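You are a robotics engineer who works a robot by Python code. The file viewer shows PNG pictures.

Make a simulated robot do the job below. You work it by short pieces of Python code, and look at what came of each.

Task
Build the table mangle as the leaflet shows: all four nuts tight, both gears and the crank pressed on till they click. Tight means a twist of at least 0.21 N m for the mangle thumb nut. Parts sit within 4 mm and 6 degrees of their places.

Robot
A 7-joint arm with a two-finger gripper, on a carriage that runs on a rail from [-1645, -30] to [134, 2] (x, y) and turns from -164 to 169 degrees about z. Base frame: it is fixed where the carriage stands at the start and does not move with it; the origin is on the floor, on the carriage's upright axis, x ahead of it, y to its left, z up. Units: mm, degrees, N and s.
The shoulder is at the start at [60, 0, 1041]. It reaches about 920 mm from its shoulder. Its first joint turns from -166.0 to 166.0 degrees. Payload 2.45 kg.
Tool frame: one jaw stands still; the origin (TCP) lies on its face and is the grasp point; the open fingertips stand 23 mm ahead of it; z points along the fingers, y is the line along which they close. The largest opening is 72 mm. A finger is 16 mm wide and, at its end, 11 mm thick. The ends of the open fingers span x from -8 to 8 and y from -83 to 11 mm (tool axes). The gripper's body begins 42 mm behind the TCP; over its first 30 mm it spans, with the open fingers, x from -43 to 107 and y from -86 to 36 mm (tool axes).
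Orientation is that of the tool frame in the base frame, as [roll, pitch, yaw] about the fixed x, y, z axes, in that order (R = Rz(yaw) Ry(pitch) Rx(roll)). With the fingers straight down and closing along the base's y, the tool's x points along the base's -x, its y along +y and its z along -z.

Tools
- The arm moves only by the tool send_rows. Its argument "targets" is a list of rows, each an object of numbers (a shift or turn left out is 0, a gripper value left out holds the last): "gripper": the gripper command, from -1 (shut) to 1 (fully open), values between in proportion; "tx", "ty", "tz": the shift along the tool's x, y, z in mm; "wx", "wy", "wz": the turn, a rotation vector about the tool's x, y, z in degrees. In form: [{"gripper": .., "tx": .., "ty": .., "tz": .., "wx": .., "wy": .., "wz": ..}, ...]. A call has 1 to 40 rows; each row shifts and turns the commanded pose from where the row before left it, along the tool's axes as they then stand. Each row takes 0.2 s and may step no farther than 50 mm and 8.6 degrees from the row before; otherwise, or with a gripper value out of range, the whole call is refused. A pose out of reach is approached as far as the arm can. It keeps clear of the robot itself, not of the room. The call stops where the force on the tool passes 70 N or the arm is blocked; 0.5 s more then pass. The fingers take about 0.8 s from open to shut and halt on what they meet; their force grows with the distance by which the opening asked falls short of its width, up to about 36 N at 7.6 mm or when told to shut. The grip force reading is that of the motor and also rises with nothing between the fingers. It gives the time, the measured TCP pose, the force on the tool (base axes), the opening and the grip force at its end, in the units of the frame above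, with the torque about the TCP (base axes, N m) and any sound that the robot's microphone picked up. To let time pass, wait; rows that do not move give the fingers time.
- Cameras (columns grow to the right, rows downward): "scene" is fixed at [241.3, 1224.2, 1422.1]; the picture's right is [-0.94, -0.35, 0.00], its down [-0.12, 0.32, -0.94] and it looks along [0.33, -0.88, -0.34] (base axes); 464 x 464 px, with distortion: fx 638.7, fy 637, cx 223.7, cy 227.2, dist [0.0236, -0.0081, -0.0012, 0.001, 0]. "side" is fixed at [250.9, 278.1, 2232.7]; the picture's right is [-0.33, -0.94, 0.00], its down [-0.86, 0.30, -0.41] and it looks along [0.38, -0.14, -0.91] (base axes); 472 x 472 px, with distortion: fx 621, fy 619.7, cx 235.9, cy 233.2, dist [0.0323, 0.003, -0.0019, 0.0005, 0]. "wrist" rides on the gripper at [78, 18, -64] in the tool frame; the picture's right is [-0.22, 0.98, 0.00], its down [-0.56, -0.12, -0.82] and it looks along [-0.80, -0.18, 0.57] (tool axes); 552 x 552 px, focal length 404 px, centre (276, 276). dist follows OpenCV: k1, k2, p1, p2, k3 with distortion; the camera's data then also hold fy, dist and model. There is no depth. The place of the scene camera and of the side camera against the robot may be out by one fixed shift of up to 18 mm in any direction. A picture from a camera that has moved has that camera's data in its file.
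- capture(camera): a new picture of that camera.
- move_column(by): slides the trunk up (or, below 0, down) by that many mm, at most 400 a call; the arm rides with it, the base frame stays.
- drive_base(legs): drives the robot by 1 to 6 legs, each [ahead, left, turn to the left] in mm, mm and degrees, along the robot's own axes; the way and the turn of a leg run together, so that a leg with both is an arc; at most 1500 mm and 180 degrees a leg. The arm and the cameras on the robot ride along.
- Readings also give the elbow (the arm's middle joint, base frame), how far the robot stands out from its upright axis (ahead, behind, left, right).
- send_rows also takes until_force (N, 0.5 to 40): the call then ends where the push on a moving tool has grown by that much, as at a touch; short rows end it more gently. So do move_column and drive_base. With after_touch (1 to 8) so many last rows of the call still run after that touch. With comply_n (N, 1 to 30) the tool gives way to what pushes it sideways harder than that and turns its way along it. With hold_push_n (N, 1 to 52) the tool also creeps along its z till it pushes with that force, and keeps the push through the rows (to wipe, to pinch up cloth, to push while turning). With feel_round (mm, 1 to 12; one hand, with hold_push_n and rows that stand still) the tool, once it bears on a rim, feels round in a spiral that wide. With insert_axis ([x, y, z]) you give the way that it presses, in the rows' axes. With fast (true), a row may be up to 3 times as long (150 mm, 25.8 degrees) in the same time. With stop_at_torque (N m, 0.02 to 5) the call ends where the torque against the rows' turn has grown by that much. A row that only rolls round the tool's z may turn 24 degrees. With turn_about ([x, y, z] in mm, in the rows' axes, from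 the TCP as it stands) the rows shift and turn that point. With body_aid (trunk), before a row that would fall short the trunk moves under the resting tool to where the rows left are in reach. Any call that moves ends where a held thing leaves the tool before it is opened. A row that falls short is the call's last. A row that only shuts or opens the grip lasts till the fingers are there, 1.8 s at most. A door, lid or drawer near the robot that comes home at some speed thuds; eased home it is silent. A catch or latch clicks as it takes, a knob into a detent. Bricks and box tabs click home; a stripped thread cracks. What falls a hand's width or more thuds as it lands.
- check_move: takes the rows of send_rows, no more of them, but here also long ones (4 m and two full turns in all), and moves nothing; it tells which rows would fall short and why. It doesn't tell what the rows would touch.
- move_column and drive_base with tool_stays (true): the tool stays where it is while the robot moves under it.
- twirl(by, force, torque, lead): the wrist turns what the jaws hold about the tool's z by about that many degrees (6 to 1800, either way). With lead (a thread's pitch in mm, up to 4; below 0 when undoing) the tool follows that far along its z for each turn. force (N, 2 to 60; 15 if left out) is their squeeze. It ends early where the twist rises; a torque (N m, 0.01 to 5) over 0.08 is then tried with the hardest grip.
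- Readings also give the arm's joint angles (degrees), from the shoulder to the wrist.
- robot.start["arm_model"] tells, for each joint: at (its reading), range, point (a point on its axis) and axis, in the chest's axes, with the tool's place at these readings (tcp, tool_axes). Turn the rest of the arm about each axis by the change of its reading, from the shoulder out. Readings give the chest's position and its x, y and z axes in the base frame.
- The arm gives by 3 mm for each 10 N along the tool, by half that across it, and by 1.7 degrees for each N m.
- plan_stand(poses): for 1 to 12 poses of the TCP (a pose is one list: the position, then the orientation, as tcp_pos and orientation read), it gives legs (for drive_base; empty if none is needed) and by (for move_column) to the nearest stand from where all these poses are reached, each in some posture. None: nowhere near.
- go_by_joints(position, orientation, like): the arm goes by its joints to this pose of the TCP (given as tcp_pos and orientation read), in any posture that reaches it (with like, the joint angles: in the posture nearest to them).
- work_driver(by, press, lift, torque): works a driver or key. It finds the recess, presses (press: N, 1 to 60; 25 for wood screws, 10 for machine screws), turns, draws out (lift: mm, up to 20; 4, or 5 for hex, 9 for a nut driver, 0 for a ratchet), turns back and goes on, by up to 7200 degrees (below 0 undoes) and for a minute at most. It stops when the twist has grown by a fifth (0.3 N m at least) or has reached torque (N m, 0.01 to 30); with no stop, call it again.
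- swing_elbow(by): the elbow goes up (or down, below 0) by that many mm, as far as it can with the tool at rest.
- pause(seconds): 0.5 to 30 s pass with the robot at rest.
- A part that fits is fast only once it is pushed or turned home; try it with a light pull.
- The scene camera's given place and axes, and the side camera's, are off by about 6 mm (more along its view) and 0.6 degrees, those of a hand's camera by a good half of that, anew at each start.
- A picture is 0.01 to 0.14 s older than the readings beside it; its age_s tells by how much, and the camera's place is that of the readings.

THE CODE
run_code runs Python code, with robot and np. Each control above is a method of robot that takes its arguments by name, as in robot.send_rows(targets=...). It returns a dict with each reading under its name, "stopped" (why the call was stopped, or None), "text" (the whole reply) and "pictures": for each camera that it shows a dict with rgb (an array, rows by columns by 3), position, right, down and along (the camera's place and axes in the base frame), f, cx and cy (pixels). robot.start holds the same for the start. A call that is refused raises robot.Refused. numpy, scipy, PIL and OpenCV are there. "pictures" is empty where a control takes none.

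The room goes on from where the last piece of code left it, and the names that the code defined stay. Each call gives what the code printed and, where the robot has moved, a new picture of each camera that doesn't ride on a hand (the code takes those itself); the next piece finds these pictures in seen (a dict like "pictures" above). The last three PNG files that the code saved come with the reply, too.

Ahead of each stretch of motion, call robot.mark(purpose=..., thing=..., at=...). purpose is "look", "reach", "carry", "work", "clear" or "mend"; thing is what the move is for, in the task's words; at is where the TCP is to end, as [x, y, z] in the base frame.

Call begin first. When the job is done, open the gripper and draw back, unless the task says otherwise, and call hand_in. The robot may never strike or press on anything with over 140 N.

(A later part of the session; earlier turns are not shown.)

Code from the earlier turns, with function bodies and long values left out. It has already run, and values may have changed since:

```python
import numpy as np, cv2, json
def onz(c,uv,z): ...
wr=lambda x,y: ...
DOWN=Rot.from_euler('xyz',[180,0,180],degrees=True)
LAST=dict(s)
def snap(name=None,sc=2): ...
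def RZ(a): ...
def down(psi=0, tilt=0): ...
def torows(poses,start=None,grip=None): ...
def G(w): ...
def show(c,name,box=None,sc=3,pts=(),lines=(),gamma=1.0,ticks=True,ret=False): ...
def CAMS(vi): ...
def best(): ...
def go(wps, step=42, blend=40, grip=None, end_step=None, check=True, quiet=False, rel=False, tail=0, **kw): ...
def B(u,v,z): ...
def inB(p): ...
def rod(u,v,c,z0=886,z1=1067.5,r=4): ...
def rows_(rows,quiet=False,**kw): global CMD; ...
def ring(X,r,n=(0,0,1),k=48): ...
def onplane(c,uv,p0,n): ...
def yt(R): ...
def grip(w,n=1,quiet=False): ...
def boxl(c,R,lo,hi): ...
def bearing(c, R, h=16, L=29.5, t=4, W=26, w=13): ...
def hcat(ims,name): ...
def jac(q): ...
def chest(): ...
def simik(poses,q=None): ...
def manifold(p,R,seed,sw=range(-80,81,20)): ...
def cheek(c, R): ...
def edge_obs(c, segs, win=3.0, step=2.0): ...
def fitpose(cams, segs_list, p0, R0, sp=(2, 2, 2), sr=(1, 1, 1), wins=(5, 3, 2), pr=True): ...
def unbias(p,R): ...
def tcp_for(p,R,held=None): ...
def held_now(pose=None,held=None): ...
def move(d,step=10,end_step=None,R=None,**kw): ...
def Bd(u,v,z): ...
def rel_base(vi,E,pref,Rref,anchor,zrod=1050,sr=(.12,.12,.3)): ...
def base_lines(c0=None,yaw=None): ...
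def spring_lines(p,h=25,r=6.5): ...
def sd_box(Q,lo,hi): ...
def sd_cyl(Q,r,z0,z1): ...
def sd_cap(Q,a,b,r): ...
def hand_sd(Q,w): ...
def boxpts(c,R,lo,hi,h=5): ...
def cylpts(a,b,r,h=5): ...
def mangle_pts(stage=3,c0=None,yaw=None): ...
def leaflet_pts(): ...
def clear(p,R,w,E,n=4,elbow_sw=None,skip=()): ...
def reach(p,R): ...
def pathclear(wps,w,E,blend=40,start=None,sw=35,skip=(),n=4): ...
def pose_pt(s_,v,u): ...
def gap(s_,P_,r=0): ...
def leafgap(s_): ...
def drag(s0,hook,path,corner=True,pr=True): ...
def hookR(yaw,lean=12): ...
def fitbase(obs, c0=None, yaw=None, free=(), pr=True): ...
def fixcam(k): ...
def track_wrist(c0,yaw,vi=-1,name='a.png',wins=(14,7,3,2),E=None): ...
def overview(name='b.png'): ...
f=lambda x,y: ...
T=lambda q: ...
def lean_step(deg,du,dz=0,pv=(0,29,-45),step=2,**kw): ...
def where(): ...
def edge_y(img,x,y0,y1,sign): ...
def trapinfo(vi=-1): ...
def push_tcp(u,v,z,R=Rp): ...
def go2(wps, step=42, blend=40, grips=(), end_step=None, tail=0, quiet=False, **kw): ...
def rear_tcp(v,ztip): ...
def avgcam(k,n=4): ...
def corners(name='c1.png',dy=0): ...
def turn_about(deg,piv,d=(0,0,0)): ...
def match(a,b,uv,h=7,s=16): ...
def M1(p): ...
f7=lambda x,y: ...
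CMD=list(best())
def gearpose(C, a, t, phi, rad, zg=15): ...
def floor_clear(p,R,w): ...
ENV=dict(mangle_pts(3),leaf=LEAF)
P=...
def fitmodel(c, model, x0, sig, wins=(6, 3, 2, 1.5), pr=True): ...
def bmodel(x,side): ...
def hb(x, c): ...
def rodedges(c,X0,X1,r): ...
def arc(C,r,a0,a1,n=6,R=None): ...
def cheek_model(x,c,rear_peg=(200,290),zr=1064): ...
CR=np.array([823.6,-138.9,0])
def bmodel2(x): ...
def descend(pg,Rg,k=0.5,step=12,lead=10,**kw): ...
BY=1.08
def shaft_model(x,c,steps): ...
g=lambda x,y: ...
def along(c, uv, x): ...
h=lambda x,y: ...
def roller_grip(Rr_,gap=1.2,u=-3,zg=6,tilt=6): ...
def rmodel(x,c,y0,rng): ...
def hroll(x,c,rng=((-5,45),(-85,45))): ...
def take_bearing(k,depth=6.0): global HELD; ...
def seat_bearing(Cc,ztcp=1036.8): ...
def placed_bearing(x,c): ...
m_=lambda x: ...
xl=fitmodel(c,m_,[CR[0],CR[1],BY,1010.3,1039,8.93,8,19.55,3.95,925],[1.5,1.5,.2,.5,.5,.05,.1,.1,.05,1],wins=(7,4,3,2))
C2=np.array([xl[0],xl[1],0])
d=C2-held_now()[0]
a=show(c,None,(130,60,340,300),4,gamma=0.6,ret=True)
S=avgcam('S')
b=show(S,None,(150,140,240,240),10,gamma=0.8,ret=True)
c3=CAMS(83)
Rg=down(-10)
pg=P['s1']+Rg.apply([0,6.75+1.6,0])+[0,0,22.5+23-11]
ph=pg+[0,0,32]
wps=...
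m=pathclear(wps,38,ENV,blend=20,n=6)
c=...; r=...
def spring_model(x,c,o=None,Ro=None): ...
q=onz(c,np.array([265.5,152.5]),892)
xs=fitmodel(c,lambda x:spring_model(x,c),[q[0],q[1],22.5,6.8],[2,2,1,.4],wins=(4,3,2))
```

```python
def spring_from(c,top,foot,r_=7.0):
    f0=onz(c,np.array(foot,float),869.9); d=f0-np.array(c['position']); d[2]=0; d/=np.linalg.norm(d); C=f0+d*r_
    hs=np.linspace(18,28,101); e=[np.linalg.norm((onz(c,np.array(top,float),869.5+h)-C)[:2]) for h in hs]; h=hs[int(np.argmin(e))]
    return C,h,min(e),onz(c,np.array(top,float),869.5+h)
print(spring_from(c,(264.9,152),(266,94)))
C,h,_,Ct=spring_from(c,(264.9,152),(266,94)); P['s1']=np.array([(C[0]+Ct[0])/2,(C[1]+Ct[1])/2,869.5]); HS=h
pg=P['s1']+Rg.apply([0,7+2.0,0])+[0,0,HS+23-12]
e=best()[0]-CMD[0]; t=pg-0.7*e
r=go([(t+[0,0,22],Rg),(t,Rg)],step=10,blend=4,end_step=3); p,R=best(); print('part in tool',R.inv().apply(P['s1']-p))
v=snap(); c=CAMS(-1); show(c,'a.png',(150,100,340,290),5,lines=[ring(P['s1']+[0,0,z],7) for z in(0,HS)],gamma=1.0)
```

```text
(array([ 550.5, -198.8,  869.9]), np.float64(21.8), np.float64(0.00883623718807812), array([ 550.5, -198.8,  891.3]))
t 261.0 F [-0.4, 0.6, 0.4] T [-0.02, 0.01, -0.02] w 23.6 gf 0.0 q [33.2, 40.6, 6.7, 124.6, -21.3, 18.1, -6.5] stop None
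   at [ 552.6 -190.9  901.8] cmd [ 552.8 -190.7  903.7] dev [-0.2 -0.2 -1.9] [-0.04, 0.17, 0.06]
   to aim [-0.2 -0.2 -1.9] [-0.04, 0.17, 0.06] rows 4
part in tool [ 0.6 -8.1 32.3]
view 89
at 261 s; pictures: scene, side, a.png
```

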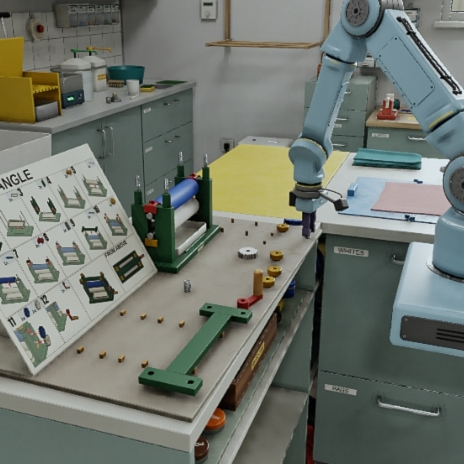

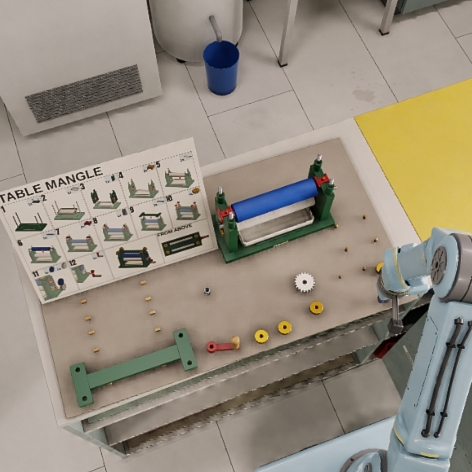

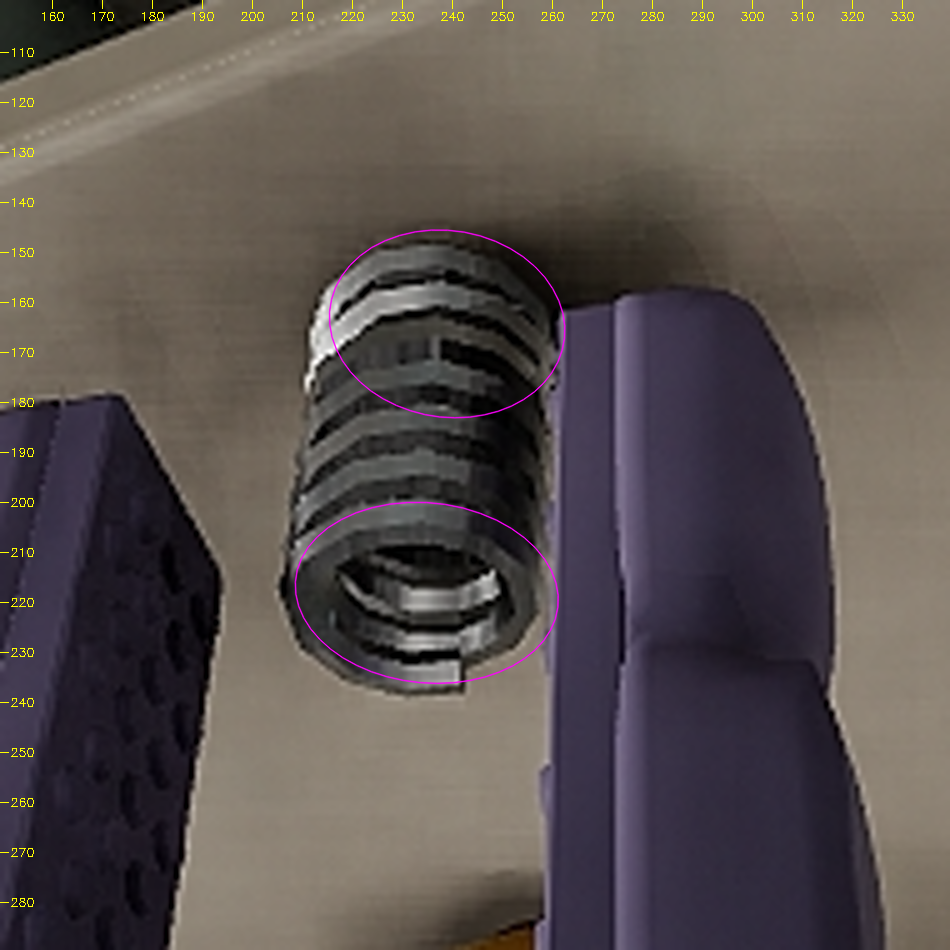

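```python
r=grip(8); v=snap(); c=CAMS(-1); o0=c['tR'].inv().apply(P['s1']-c['tp']); print(o0)
HELD=(np.array([o0[0]-0.4,-6.7,o0[2]]),c['tR'].inv()*RZ(-10)); HELD=(HELD[0],DOWN.inv())
def hs_lines(c): o,Ro=held_now((c['tp'],c['tR'])); return [ring(o+[0,0,z],7) for z in(0,HS)]
show(c,'b2.png',(150,100,340,290),5,lines=hs_lines(c))
pt,Rt=tcp_for(B(-115.2,-0.7,1027),RZ(BY))
wps=[(CMD[0]+[0,0,70],CMD[1]),(np.array([700,-160,1108.]),down(-4)),(pt+[-16,0,66],Rt),(pt+[0,0,40],Rt),(pt,Rt)]
if LAST['width']>11 and pathclear(wps,14,ENV,blend=20,n=6)>5:
    robot.mark(purpose='carry',thing='spring',at=[float(x) for x in pt-[0,0,14]])
    r=go([(p-np.array([1.0,0,-1.5]),R) for p,R in wps],step=40,blend=20,end_step=3)
    v=snap(); c=CAMS(-1); print('held',inB(held_now()[0])); show(c,'a.png',(130,60,340,300),4.5,lines=hs_lines(c),gamma=0.7)
```

```text
t 262.0 F [-0.8, 0.0, -1.0] T [0.03, -0.02, 0.0] w 13.1 gf 23.5 q [33.2, 40.6, 6.7, 124.6, -21.3, 18.1, -6.5] stop None
   > mean force: [0.2, 0.01, 0.06]
   at [ 552.7 -190.9  901.7] cmd [ 552.8 -190.7  903.7] dev [-0.1 -0.2 -1.9] [-0.04, 0.17, 0.06]
view 90
[ 0.7 -8.1 32.2]
   clear [(16, ('fix', 'cheekR'), np.float64(1.0)), (16, ('mov', 'cheekR'), np.float64(1.0)), (20, ('fix', 'rodR'), np.float64(0.94)), (21, ('mov', 'rodR'), np.float64(0.9)), (24, ('fix', 'rollB'), np.float64(1.0)), (33, ('body', 'rodR'), np.float64(1.0))] reach 671
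t 265.2 F [0.2, 0.0, -0.2] T [-0.02, 0.02, 0.02] w 13.1 gf 23.3 q [19.6, 50.9, 15.6, 62.7, -35.5, 80.3, -28.6] stop None
   at [ 822.7 -134.6 1061. ] cmd [ 822.1 -131.9 1060.7] dev [ 0.6 -2.8  0.3] [0.33, -0.15, -0.14]
   to aim [ 0.6 -2.8  0.3] [0.33, -0.14, -0.14] rows 14
view 91
held [-117.8   -1.1 1028.7]
at 265 s; pictures: scene, side, b2.png, a.png
```

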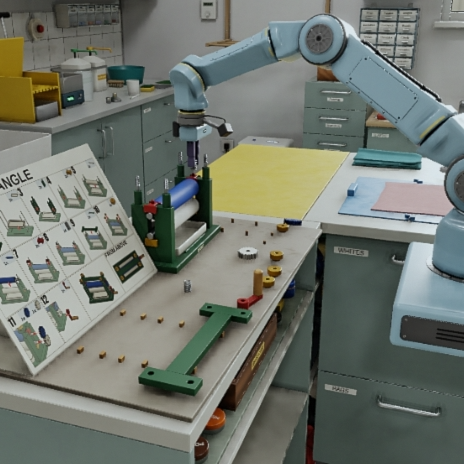

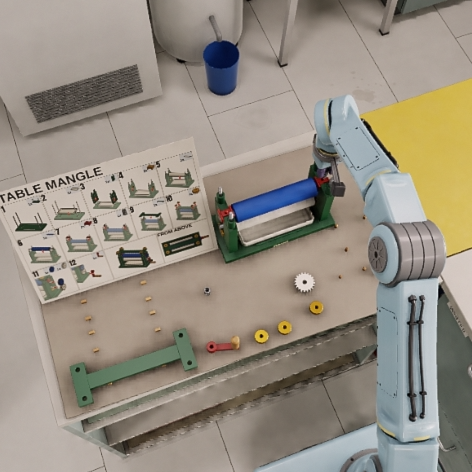

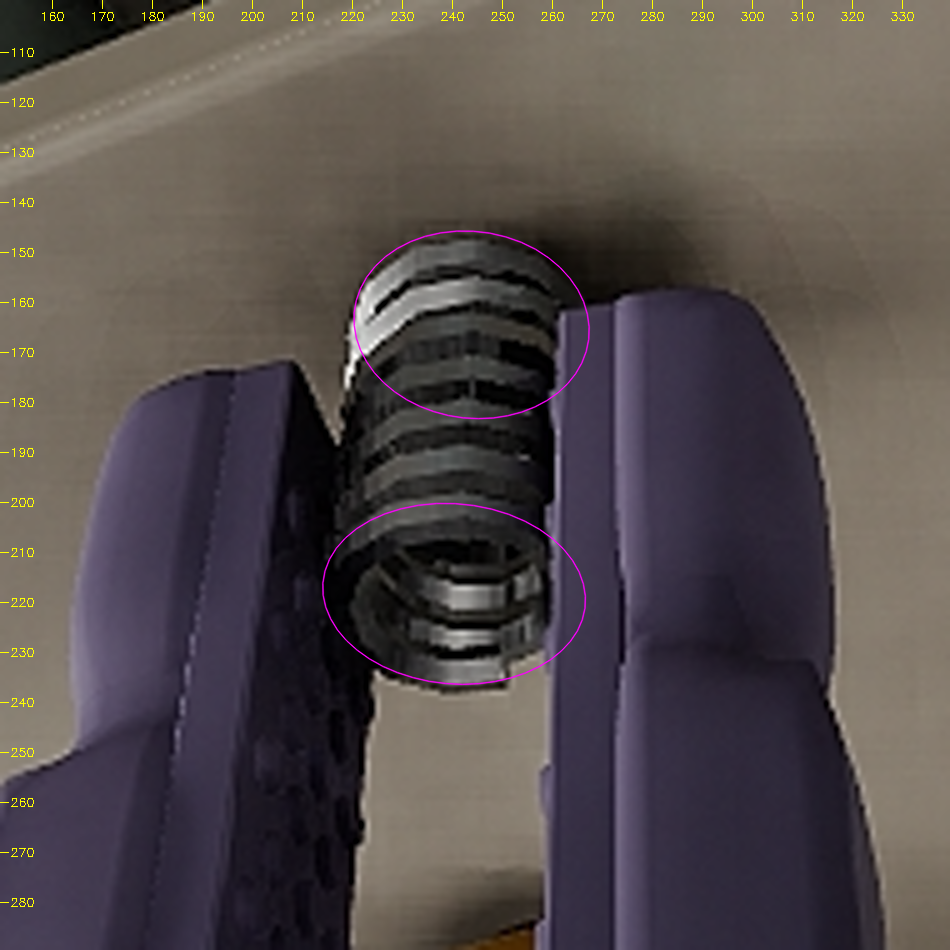

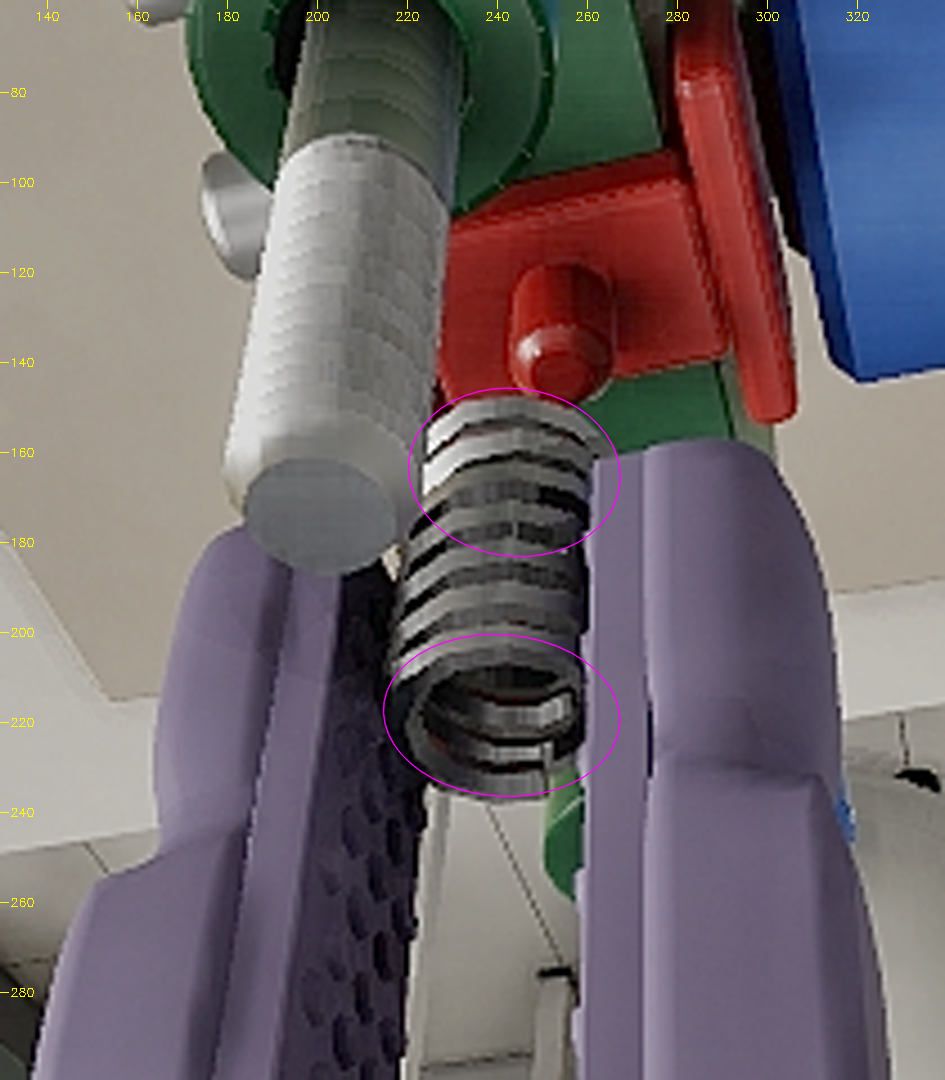

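```python
HELD=(np.array([-0.1,-6.4,32.2]),HELD[1])
def peg_from(c,top,foot,zb=1012.3,h=7.0,r_=3.45):
    f0=onz(c,np.array(foot,float),zb); d=f0-np.array(c['position']); d[2]=0; d/=np.linalg.norm(d); return f0+d*r_,onz(c,np.array(top,float),zb+h)
pb_,pt_=peg_from(c,(254,143),(254.5,118.2)); print(inB(pb_),inB(pt_))
def seat_spring(C):
    o=held_now()[0]; d=np.array([C[0],C[1],1011.8])-o; print('shift',d)
    r=go([(CMD[0]+[d[0],d[1],-5],CMD[1]),(CMD[0]+d,CMD[1])],step=4,blend=1.5,end_step=2,until_force=4)
    print('held',inB(held_now()[0])); return r
r=seat_spring((pb_+pt_)/2)
v=snap(); c=CAMS(-1); show(c,'a.png',(130,60,340,300),4.5,gamma=0.7)
```

```text
[-114.7   -1.7 1012.3] [-114.8   -1.2 1019.3]
shift [ -0.8   2.7 -17. ]
t 267.0 F [-0.2, -0.6, 1.6] T [-0.03, 0.0, -0.01] w 13.1 gf 23.0 q [19.4, 51.4, 15.5, 64.7, -34.8, 77.3, -26.8] stop stopped in row 5: the force on the tool changed by as much as was asked; the commanded pose now lies on the row's line, as far along as the tool got
   > stopped in row 5: the force on the tool changed by as much as was asked; the commanded pose now lies on the row's line, as far along as the tool got
   at [ 822.  -130.6 1045.2] cmd [ 821.2 -129.2 1045.2] dev [ 0.8 -1.3 -0. ] [0.23, -0.2, -0.07]
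   to aim [ 0.8 -1.3  1.4] [0.23, -0.2, -0.07] rows 5
held [-113.4   -1.2 1012.9]
view 92
at 267 s; pictures: scene, side, a.png
```

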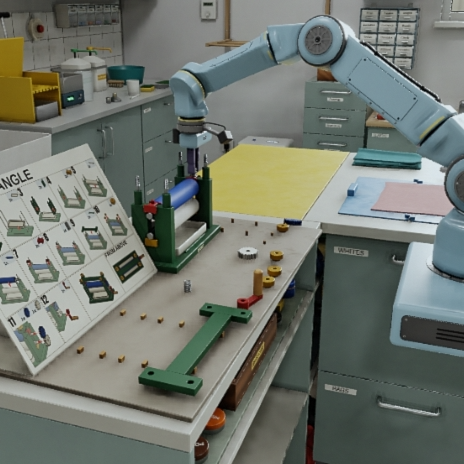

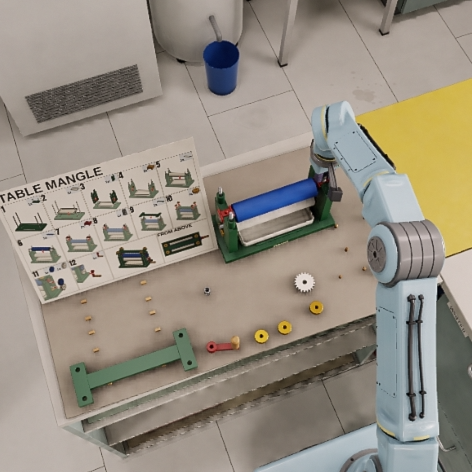

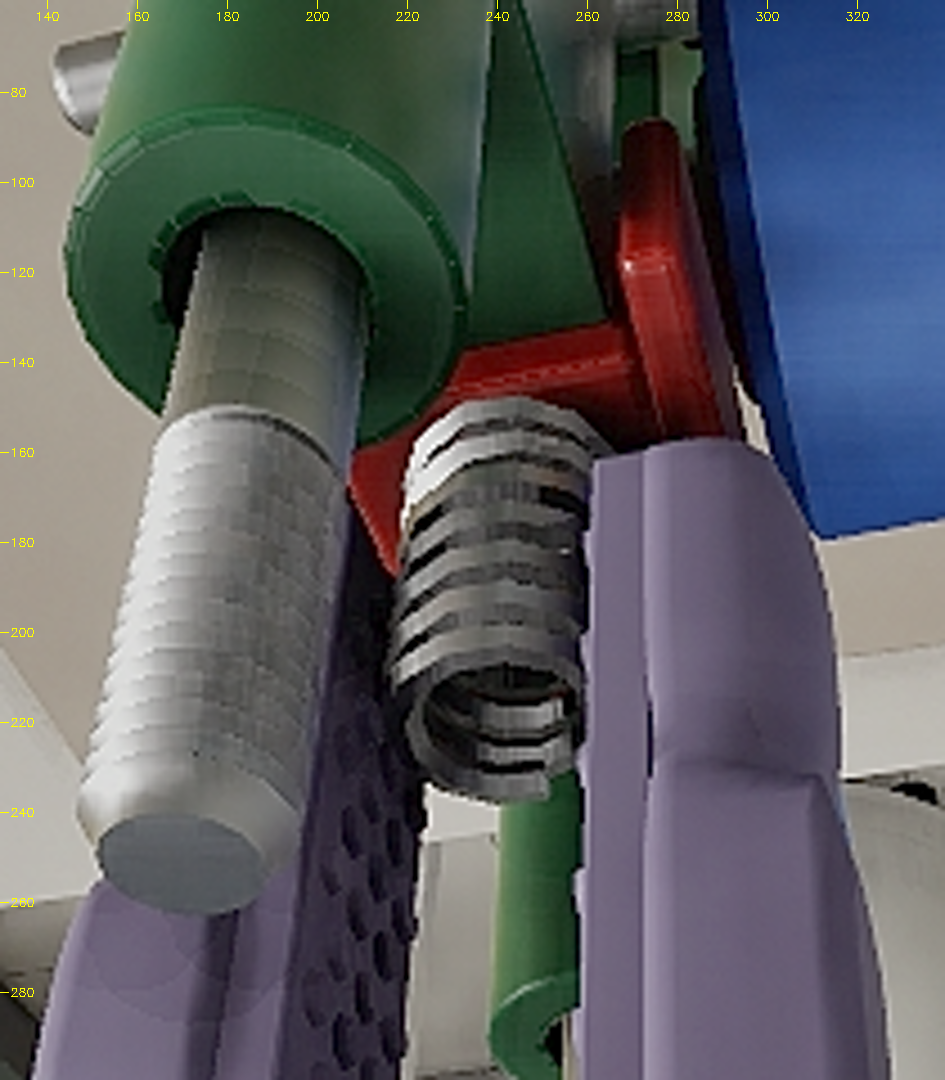

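```python
robot.mark(purpose='clear',thing='spring',at=[float(x) for x in CMD[0]+[0,0,60]])
rows=torows([(CMD[0]+Bd(1.5,0,0),CMD[1]),(CMD[0]+Bd(3.5,0,0.5),CMD[1])],start=tuple(CMD)); rows[0]['gripper']=G(25)
r=rows_(rows); v=snap(); show(CAMS(-1),'b2.png',(130,60,340,300),3,gamma=0.7)
P['s2']=np.array([703.6,176.4,869.5])
Rg=down(0); pg=P['s2']+Rg.apply([0,7+2.0,0])+[0,0,HS+23-12]; ph=pg+[0,0,32]
wps=[(CMD[0]+[0,0,32],CMD[1]),(CMD[0]+[-4,50,50],CMD[1]),(np.array([715,40,1085.]),Rg),(ph+[0,-10,60],Rg),(ph,Rg)]
m=pathclear(wps,25,ENV,blend=20,n=6)
if m>=2:
    robot.mark(purpose='reach',thing='spring',at=[float(x) for x in pg])
    r=go(wps,step=42,blend=20,end_step=5)
    v=snap(); c=CAMS(-1)
    show(c,'a.png',(195,75,295,185),9,lines=[ring(P['s2']+[0,0,z],7) for z in(0,HS)],gamma=1.0)
```

```text
t 267.7 F [0.2, -0.6, 0.0] T [-0.02, -0.01, 0.01] w 25.1 gf 0.0 q [19.1, 51.1, 15.6, 65.1, -34.7, 77.1, -26.4] stop None
   at [ 821.5 -126.2 1046.1] cmd [ 821.2 -125.7 1045.7] dev [ 0.4 -0.5  0.4] [0.24, -0.25, -0.1]
view 93
   clear [(10, ('fix', 'rollB'), np.float64(0.0)), (14, ('fix', 'cheekR'), np.float64(0.0)), (14, ('mov', 'cheekR'), np.float64(0.0)), (16, ('mov', 'rodR'), np.float64(0.12)), (19, ('body', 'rodR'), np.float64(0.0)), (22, ('black', 'rodR'), np.float64(0.0))] reach 663
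t 271.1 F [0.7, -0.6, -0.2] T [-0.01, -0.05, 0.02] w 25.1 gf 0.0 q [-9.8, 47.9, 14.7, 95.7, -29.2, 45.0, 22.0] stop None
   at [705.9 185.9 935.2] cmd [703.6 185.4 934.3] dev [2.3 0.5 0.9] [0.01, 0.07, -0.04]
   to aim [2.3 0.5 0.9] [0.01, 0.07, -0.04] rows 14
view 94
at 271 s; pictures: scene, side, b2.png, a.png
```

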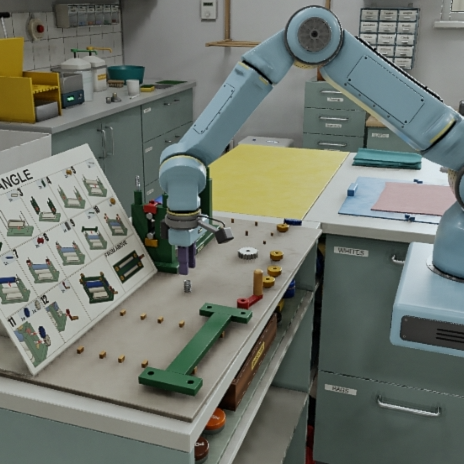

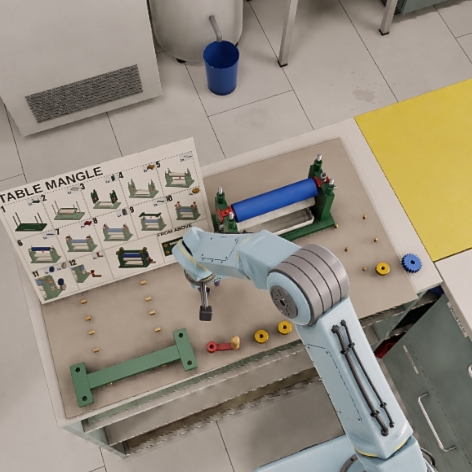

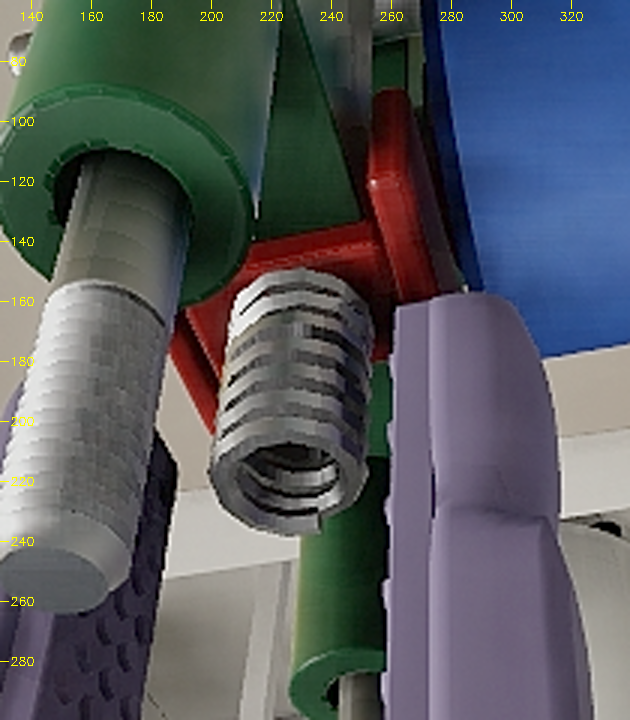

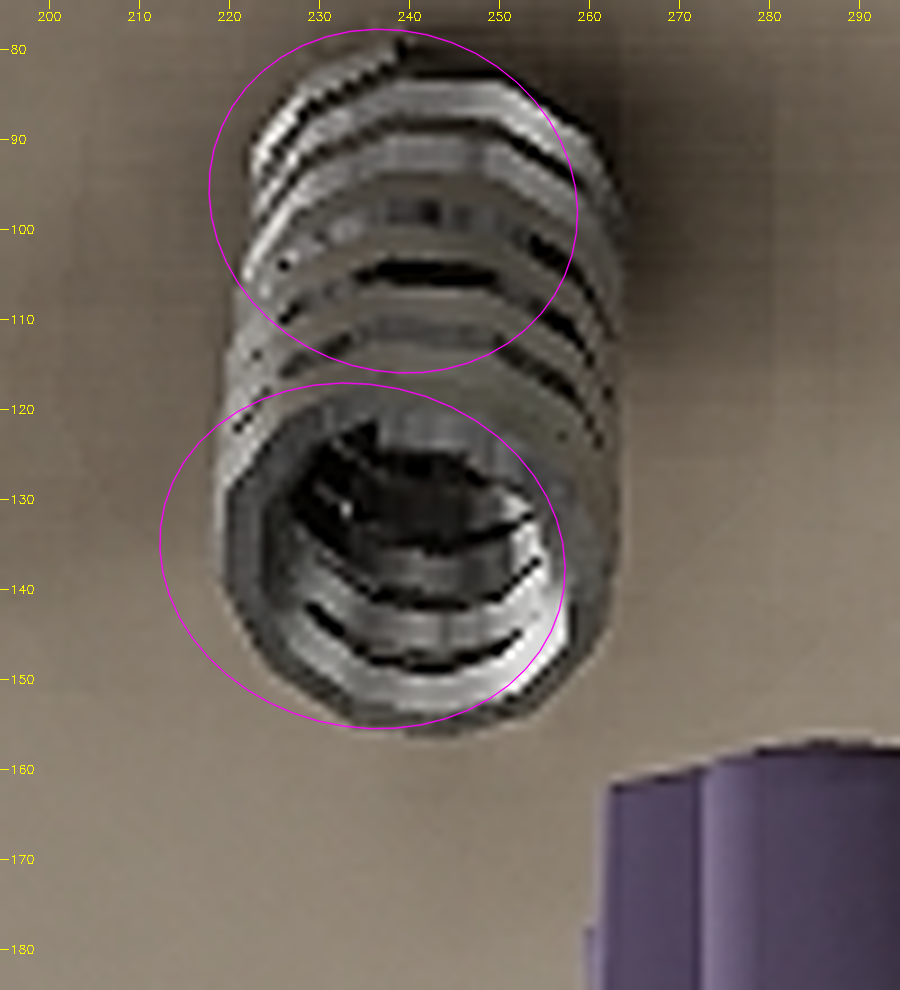

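```python
Ct=onz(c,np.array([241.2,137.0]),869.5+HS); print(Ct); P['s2']=np.array([Ct[0],Ct[1],869.5])
pg=P['s2']+Rg.apply([0,7+2.0,0])+[0,0,HS+23-12]
e=best()[0]-CMD[0]; t=pg-0.7*e
r=go([(t+[0,0,22],Rg),(t,Rg)],step=10,blend=4,end_step=3); p,R=best(); o0=R.inv().apply(P['s2']-p); print('part in tool',o0)
if -11.5<o0[1]<-7 and abs(o0[0])<2.5:
    r=grip(8); v=snap(); c=CAMS(-1); o0=c['tR'].inv().apply(P['s2']-c['tp']); print(o0)
    HELD=(np.array([o0[0],-6.4,o0[2]]),DOWN.inv())
    pt,Rt=tcp_for(B(115.3,-1.0,1027),RZ(BY))
    wps=[(CMD[0]+[0,0,70],CMD[1]),(np.array([735,130,1108.]),Rt),(pt+[-16,0,66],Rt),(pt+[0,0,40],Rt),(pt,Rt)]
    if LAST['width']>11 and pathclear(wps,14,ENV,blend=20,n=6)>5:
        robot.mark(purpose='carry',thing='spring',at=[float(x) for x in pt-[0,0,14]])
        r=go([(p-np.array([1.0,0,0]),R) for p,R in wps],step=40,blend=20,end_step=3)
        v=snap(); c=CAMS(-1); print('held',inB(held_now()[0])); show(c,'a.png',(170,80,310,250),6,lines=hs_lines(c),gamma=0.7)
```

```text
[704.  178.3 891.3]
t 272.3 F [0.6, -0.4, -1.1] T [-0.02, -0.03, 0.0] w 25.1 gf 0.0 q [-10.5, 51.1, 13.5, 96.2, -28.9, 40.6, 24.0] stop None
   at [703.7 184.8 902.6] cmd [702.3 187.  901.6] dev [ 1.4 -2.2  0.9] [0.02, 0.05, -0.07]
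   to aim [ 1.4 -2.2  0.9] [0.02, 0.05, -0.07] rows 4
part in tool [-0.3 -6.5 33.1]
at 272 s; pictures: scene, side
```

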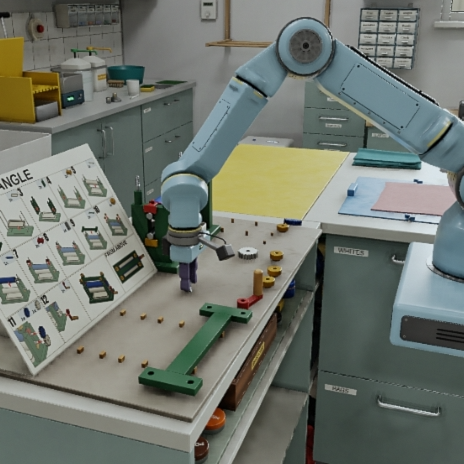

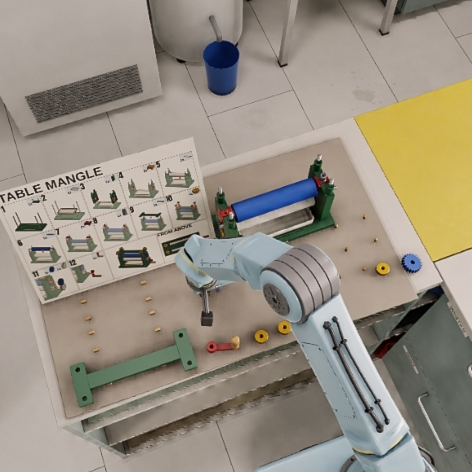

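```python
v=snap(); c=CAMS(-1); show(c,'a.png',(150,100,340,290),5,lines=[ring(P['s2']+[0,0,z],7) for z in(0,HS)],gamma=0.8)
```

```text
view 95
at 272 s; pictures: a.png
```

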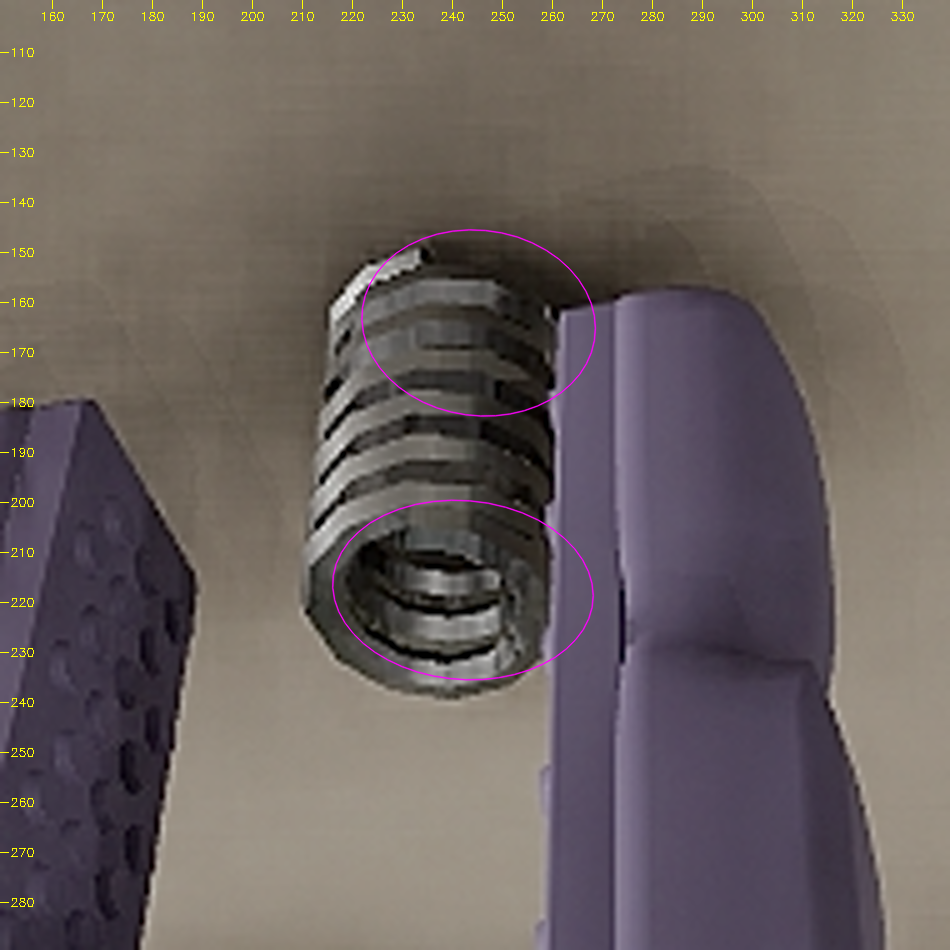

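```python
r=grip(8); v=snap(); c=CAMS(-1)
HELD=(np.array([-1.1,-6.4,33.0]),DOWN.inv())
pt,Rt=tcp_for(B(115.3,-1.0,1027),RZ(BY))
wps=[(CMD[0]+[0,0,70],CMD[1]),(np.array([735,130,1108.]),Rt),(pt+[-16,0,66],Rt),(pt+[0,0,40],Rt),(pt,Rt)]
if LAST['width']>11 and pathclear(wps,14,ENV,blend=20,n=6)>5:
    robot.mark(purpose='carry',thing='spring',at=[float(x) for x in pt-[0,0,14]])
    r=go([(p-np.array([1.0,0,0]),R) for p,R in wps],step=40,blend=20,end_step=3)
    v=snap(); c=CAMS(-1); print('held',inB(held_now()[0])); show(c,'a.png',(170,80,310,250),6,lines=hs_lines(c),gamma=0.7)
```

```text
t 273.4 F [0.1, 0.0, 0.5] T [0.02, -0.01, 0.01] w 13.7 gf 22.4 q [-10.5, 51.1, 13.5, 96.2, -28.9, 40.6, 24.0] stop None
   > mean force: [-0.31, 0.06, 0.06]
   at [703.8 184.6 902.6] cmd [702.3 187.  901.6] dev [ 1.4 -2.3  0.9] [0.02, 0.04, -0.07]
view 96
   clear [(15, ('fix', 'cheekL'), np.float64(1.0)), (15, ('mov', 'cheekL'), np.float64(1.0)), (19, ('fix', 'rodL'), np.float64(0.92)), (19, ('mov', 'rodL'), np.float64(0.92)), (24, ('mov', 'rollB'), np.float64(1.0)), (34, ('body', 'rodL'), np.float64(1.0))] reach 659
t 276.2 F [0.9, -0.3, -0.1] T [-0.02, -0.01, 0.0] w 13.7 gf 22.3 q [-0.5, 49.0, 16.2, 67.6, -35.0, 77.0, -5.6] stop None
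   at [ 817.7   98.7 1057.6] cmd [ 816.1   98.2 1060. ] dev [ 1.6  0.4 -2.3] [-0.01, 0.01, -0.28]
   to aim [ 1.6  0.4 -2.4] [-0.01, 0.01, -0.28] rows 12
view 97
held [ 115.7   -0.4 1024.7]
at 276 s; pictures: scene, side, a.png
```

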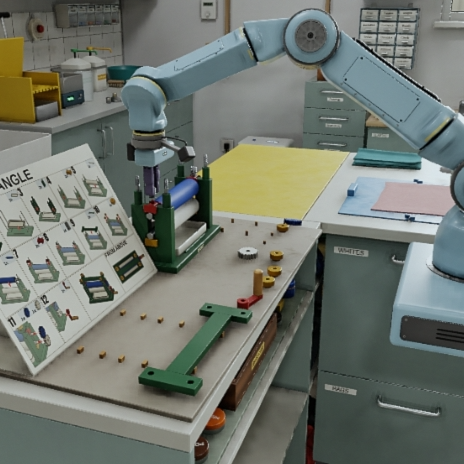

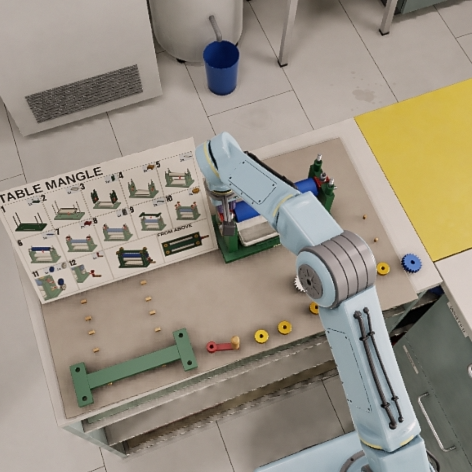

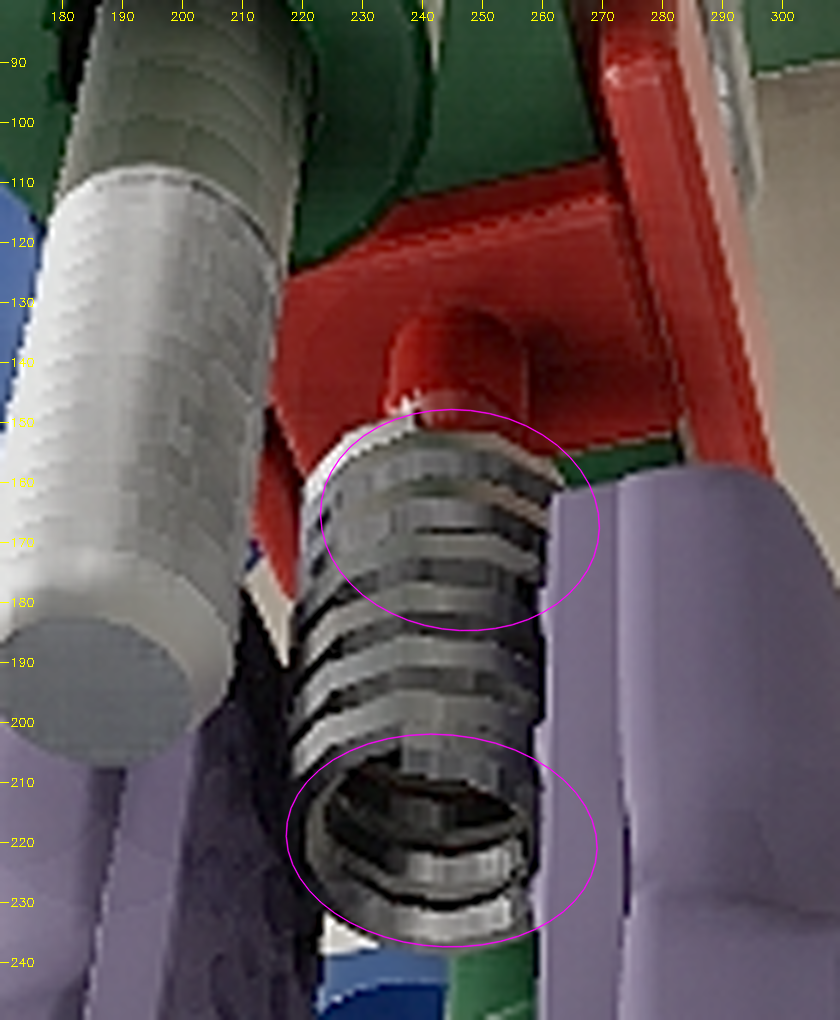

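```python
HELD=(np.array([-1.2,-7.0,33.0]),HELD[1])
pb_,pt_=peg_from(c,(245.8,156),(246,130.7)); print(inB(pb_),inB(pt_))
r=seat_spring(pb_+Bd(0,0.3,0))
if held_now()[0][2]<1015:
    robot.mark(purpose='clear',thing='spring',at=[float(x) for x in CMD[0]+[0,0,60]])
    rows=torows([(CMD[0]+Bd(1.5,0,0),CMD[1]),(CMD[0]+Bd(3.5,0,0.5),CMD[1])],start=tuple(CMD)); rows[0]['gripper']=G(25)
    r=rows_(rows)
v=snap(); c=CAMS(-1); show(c,'a.png',(130,60,340,300),4,gamma=0.7)
D=avgcam('D'); S=avgcam('S')
BH=[M1([*q,890.5]) for q in((571.5,490),(636,491),(577,260.5),(641,262))]; print(BH)
hcat([show(D,None,(60,320,210,415),7,pts=BH,ret=True),show(S,None,(130,295,265,400),7,pts=BH,ret=True)],'c1.png')
```

```text
[ 115.2   -1.1 1012.3] [ 115.4   -0.3 1019.3]
shift [ -0.4   0.  -12.9]
t 277.5 F [-0.5, 0.1, 0.1] T [0.05, -0.02, 0.0] w 13.7 gf 21.9 q [-0.4, 49.5, 16.1, 68.5, -34.6, 75.2, -4.8] stop None
   at [ 816.8   97.4 1046.8] cmd [ 815.6   98.3 1047.1] dev [ 1.1 -0.9 -0.4] [0.02, -0.01, -0.23]
   to aim [ 1.1 -0.9 -0.4] [0.02, -0.01, -0.23] rows 4
held [ 113.9   -1.2 1013.8]
t 278.4 F [0.0, 0.2, 0.8] T [-0.02, -0.01, 0.02] w 24.3 gf 0.0 q [-0.8, 49.5, 16.1, 68.3, -34.7, 75.5, -4.6] stop None
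   at [ 816.4  100.7 1047.5] cmd [ 815.6  101.8 1047.6] dev [ 0.9 -1.  -0.1] [-0.03, -0.02, -0.23]
view 98
[array([561.5, 496. , 890.5]), array([626. , 495.1, 890.5]), array([560.2, 266.4, 890.5]), array([624.2, 266. , 890.5])]
at 278 s; pictures: scene, side, a.png
```

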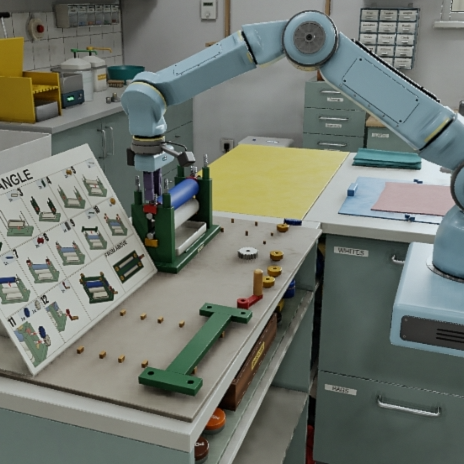

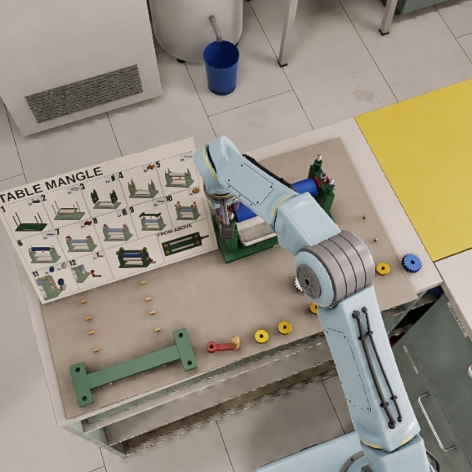

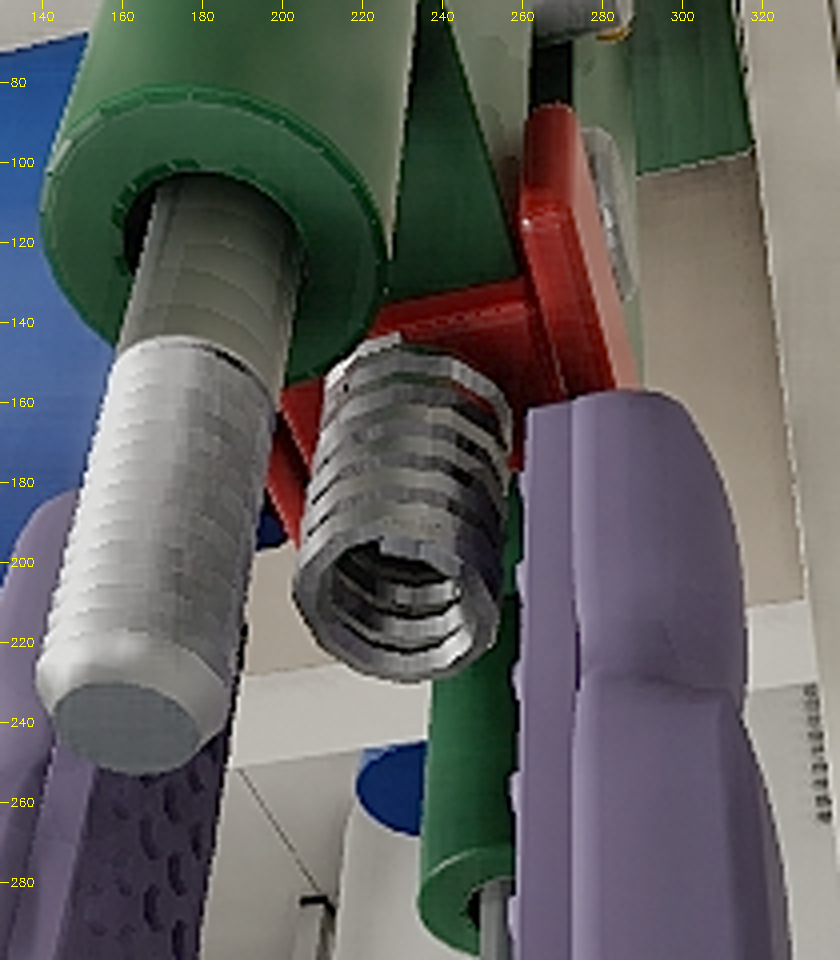

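```python
ENV['springs']=np.vstack([cylpts(B(u,-0.7,1012),B(u,-0.7,1035),7,3) for u in(-115,115)])
BRc=np.mean(BH,0); BRaz=-0.4
Rg=down(BRaz-90); pg=BRc+Rg.apply([0,17+1.5,0])+[0,0,6]; ph=pg+[0,0,48]
wps=[(CMD[0]+[0,0,32],CMD[1]),(CMD[0]+[-6,10,62],CMD[1]),(np.array([720,240,1090.]),down(-42)),(ph+[6,-8,55],Rg),(ph,Rg)]
m=pathclear(wps,25,ENV,blend=18,n=6)
if m>=0:
    robot.mark(purpose='reach',thing='bridge',at=[float(x) for x in pg])
    r=go2(wps,step=42,blend=18,end_step=5,grips=[(0.45,G(48))])
    v=snap('a.png')
```

```text
clear [(3, ('fix', 'springs'), np.float64(0.0)), (8, ('mov', 'springs'), np.float64(0.0)), (12, ('mov', 'rollB'), np.float64(0.0)), (14, ('fix', 'cheekL'), np.float64(0.0)), (15, ('mov', 'rodL'), np.float64(0.16)), (16, ('mov', 'cheekL'), np.float64(0.0))] reach 657
t 282.6 F [0.1, 0.0, 0.0] T [0.02, 0.02, 0.0] w 48.4 gf 0.0 q [-44.0, 47.8, -3.5, 91.3, -8.4, 47.7, 116.6] stop None
   at [611.8 380.3 944.5] cmd [611.5 380.7 944.5] dev [ 0.3 -0.5  0. ] [-0.03, 0.03, -0.06]
   to aim [ 0.3 -0.5  0. ] [-0.03, 0.03, -0.06] rows 18
view 99
at 283 s; pictures: scene, side, a.png
```

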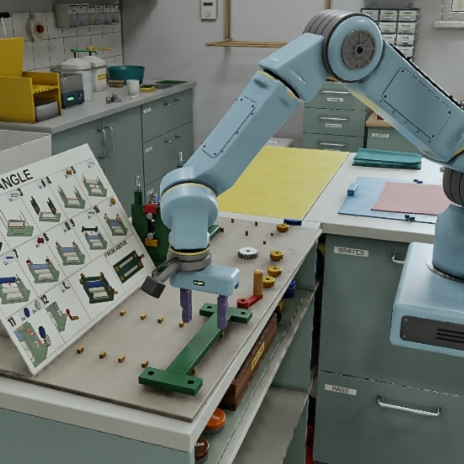

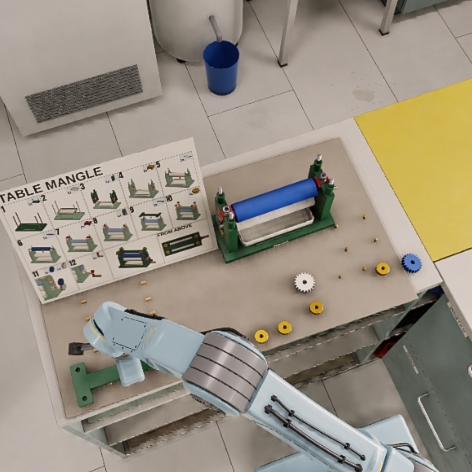

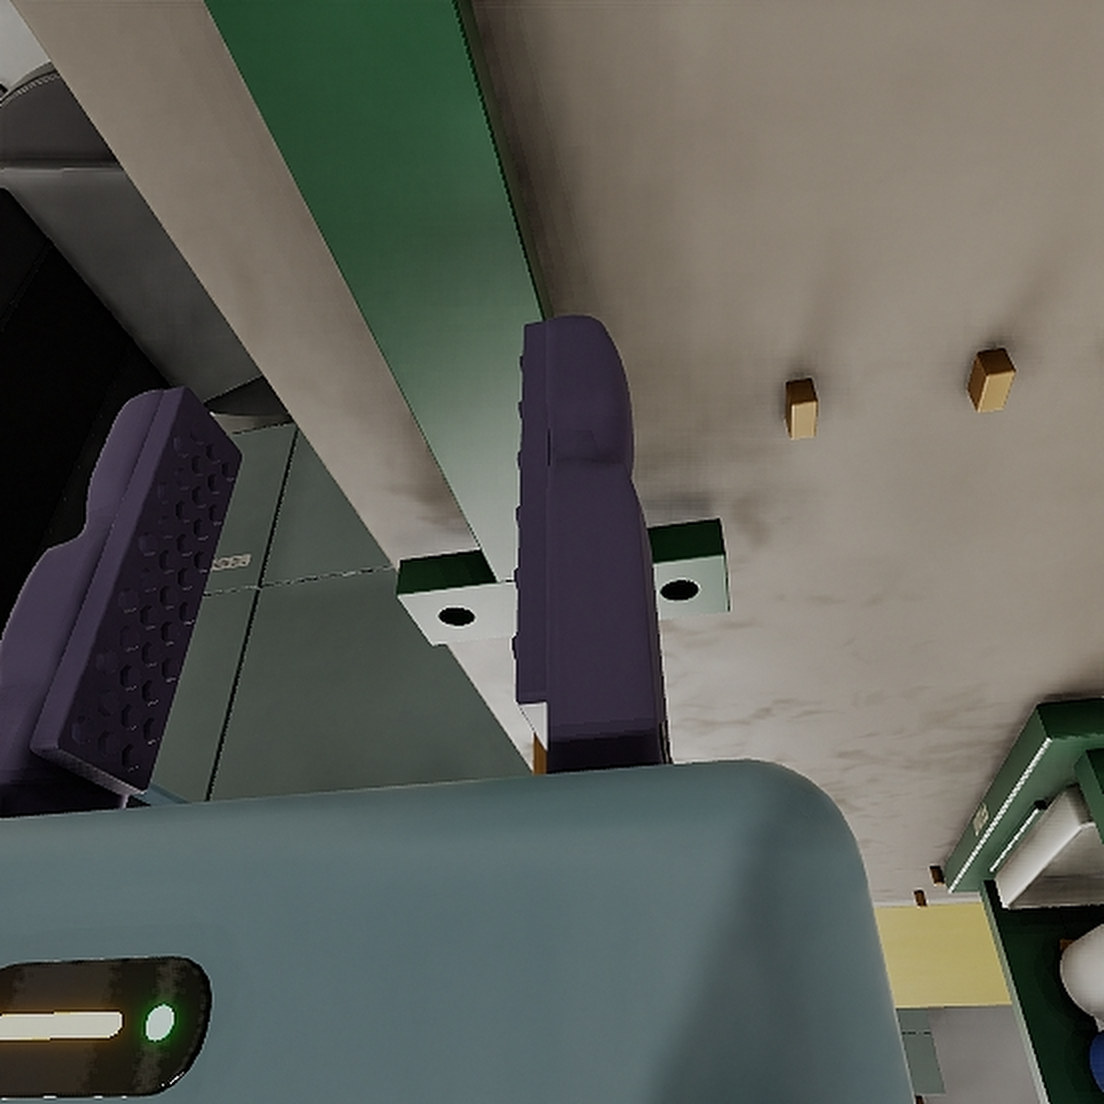

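```python
c=CAMS(-1)
def bridge_model(x,far=True):
    cx,cy,yaw,zt,bw,th,ev,ui,uo,hr=x; R=RZ(yaw); T=lambda u,v,z:np.array([cx,cy,0])+R.apply([v,u,z])
    sg=[[T(-65,-bw,zt),T(55,-bw,zt)],[T(5,bw,zt),T(55,bw,zt)],[T(-ui,-ev+2,zt),T(-ui,-bw-3,zt)],[T(-ui,26,zt),T(-ui,ev-2,zt)],[T(-ui,28,zt-th),T(-ui,ev-2,zt-th)],[T(-ui,-ev+2,zt-th),T(-ui,-24,zt-th)],
        [T(-ui,ev,zt-2),T(-ui,ev,zt-th+2)],[T(-ui,-ev,zt-2),T(-ui,-ev,zt-th+2)],[T(-ui-3,-ev,zt),T(-uo+3,-ev,zt)],[T(-uo,30,zt),T(-uo,ev-2,zt)]]
    for v_ in(-32,32): sg+=arc(T(-115,v_,zt),hr,0,360,10)
    return sg
xbr=fitmodel(c,bridge_model,[BRc[0],BRc[1],BRaz,890.5,17,13,46,100,130,5.8],[2,2,.7,1,1,2,2,2,2,1],wins=(7,4,3,2))
show(c,'a.png',(150,150,400,340),5,lines=bridge_model(xbr),gamma=0.8)
```

```text
edges [-0.0, 0.0, 0.1, 0.0, -0.0, -0.1, 0.0, -0.2, -0.0, 0.1, 0.2, 0.3, 0.1, -0.2, -0.2, 0.0, -0.0, 0.1, 0.2, 0.2, 0.4, 0.3, -0.1, 0.1, -0.3, -0.3, -0.1, 0.0, 0.1, 0.1]
  x [593.66, 380.82, -0.66, 890.1, 15.69, 11.62, 44.92, 100.05, 129.47, 5.22] sd [0.22, 1.08, 0.07, 0.65, 0.1, 0.27, 0.33, 0.43, 0.73, 0.26]
at 283 s; pictures: a.png
```

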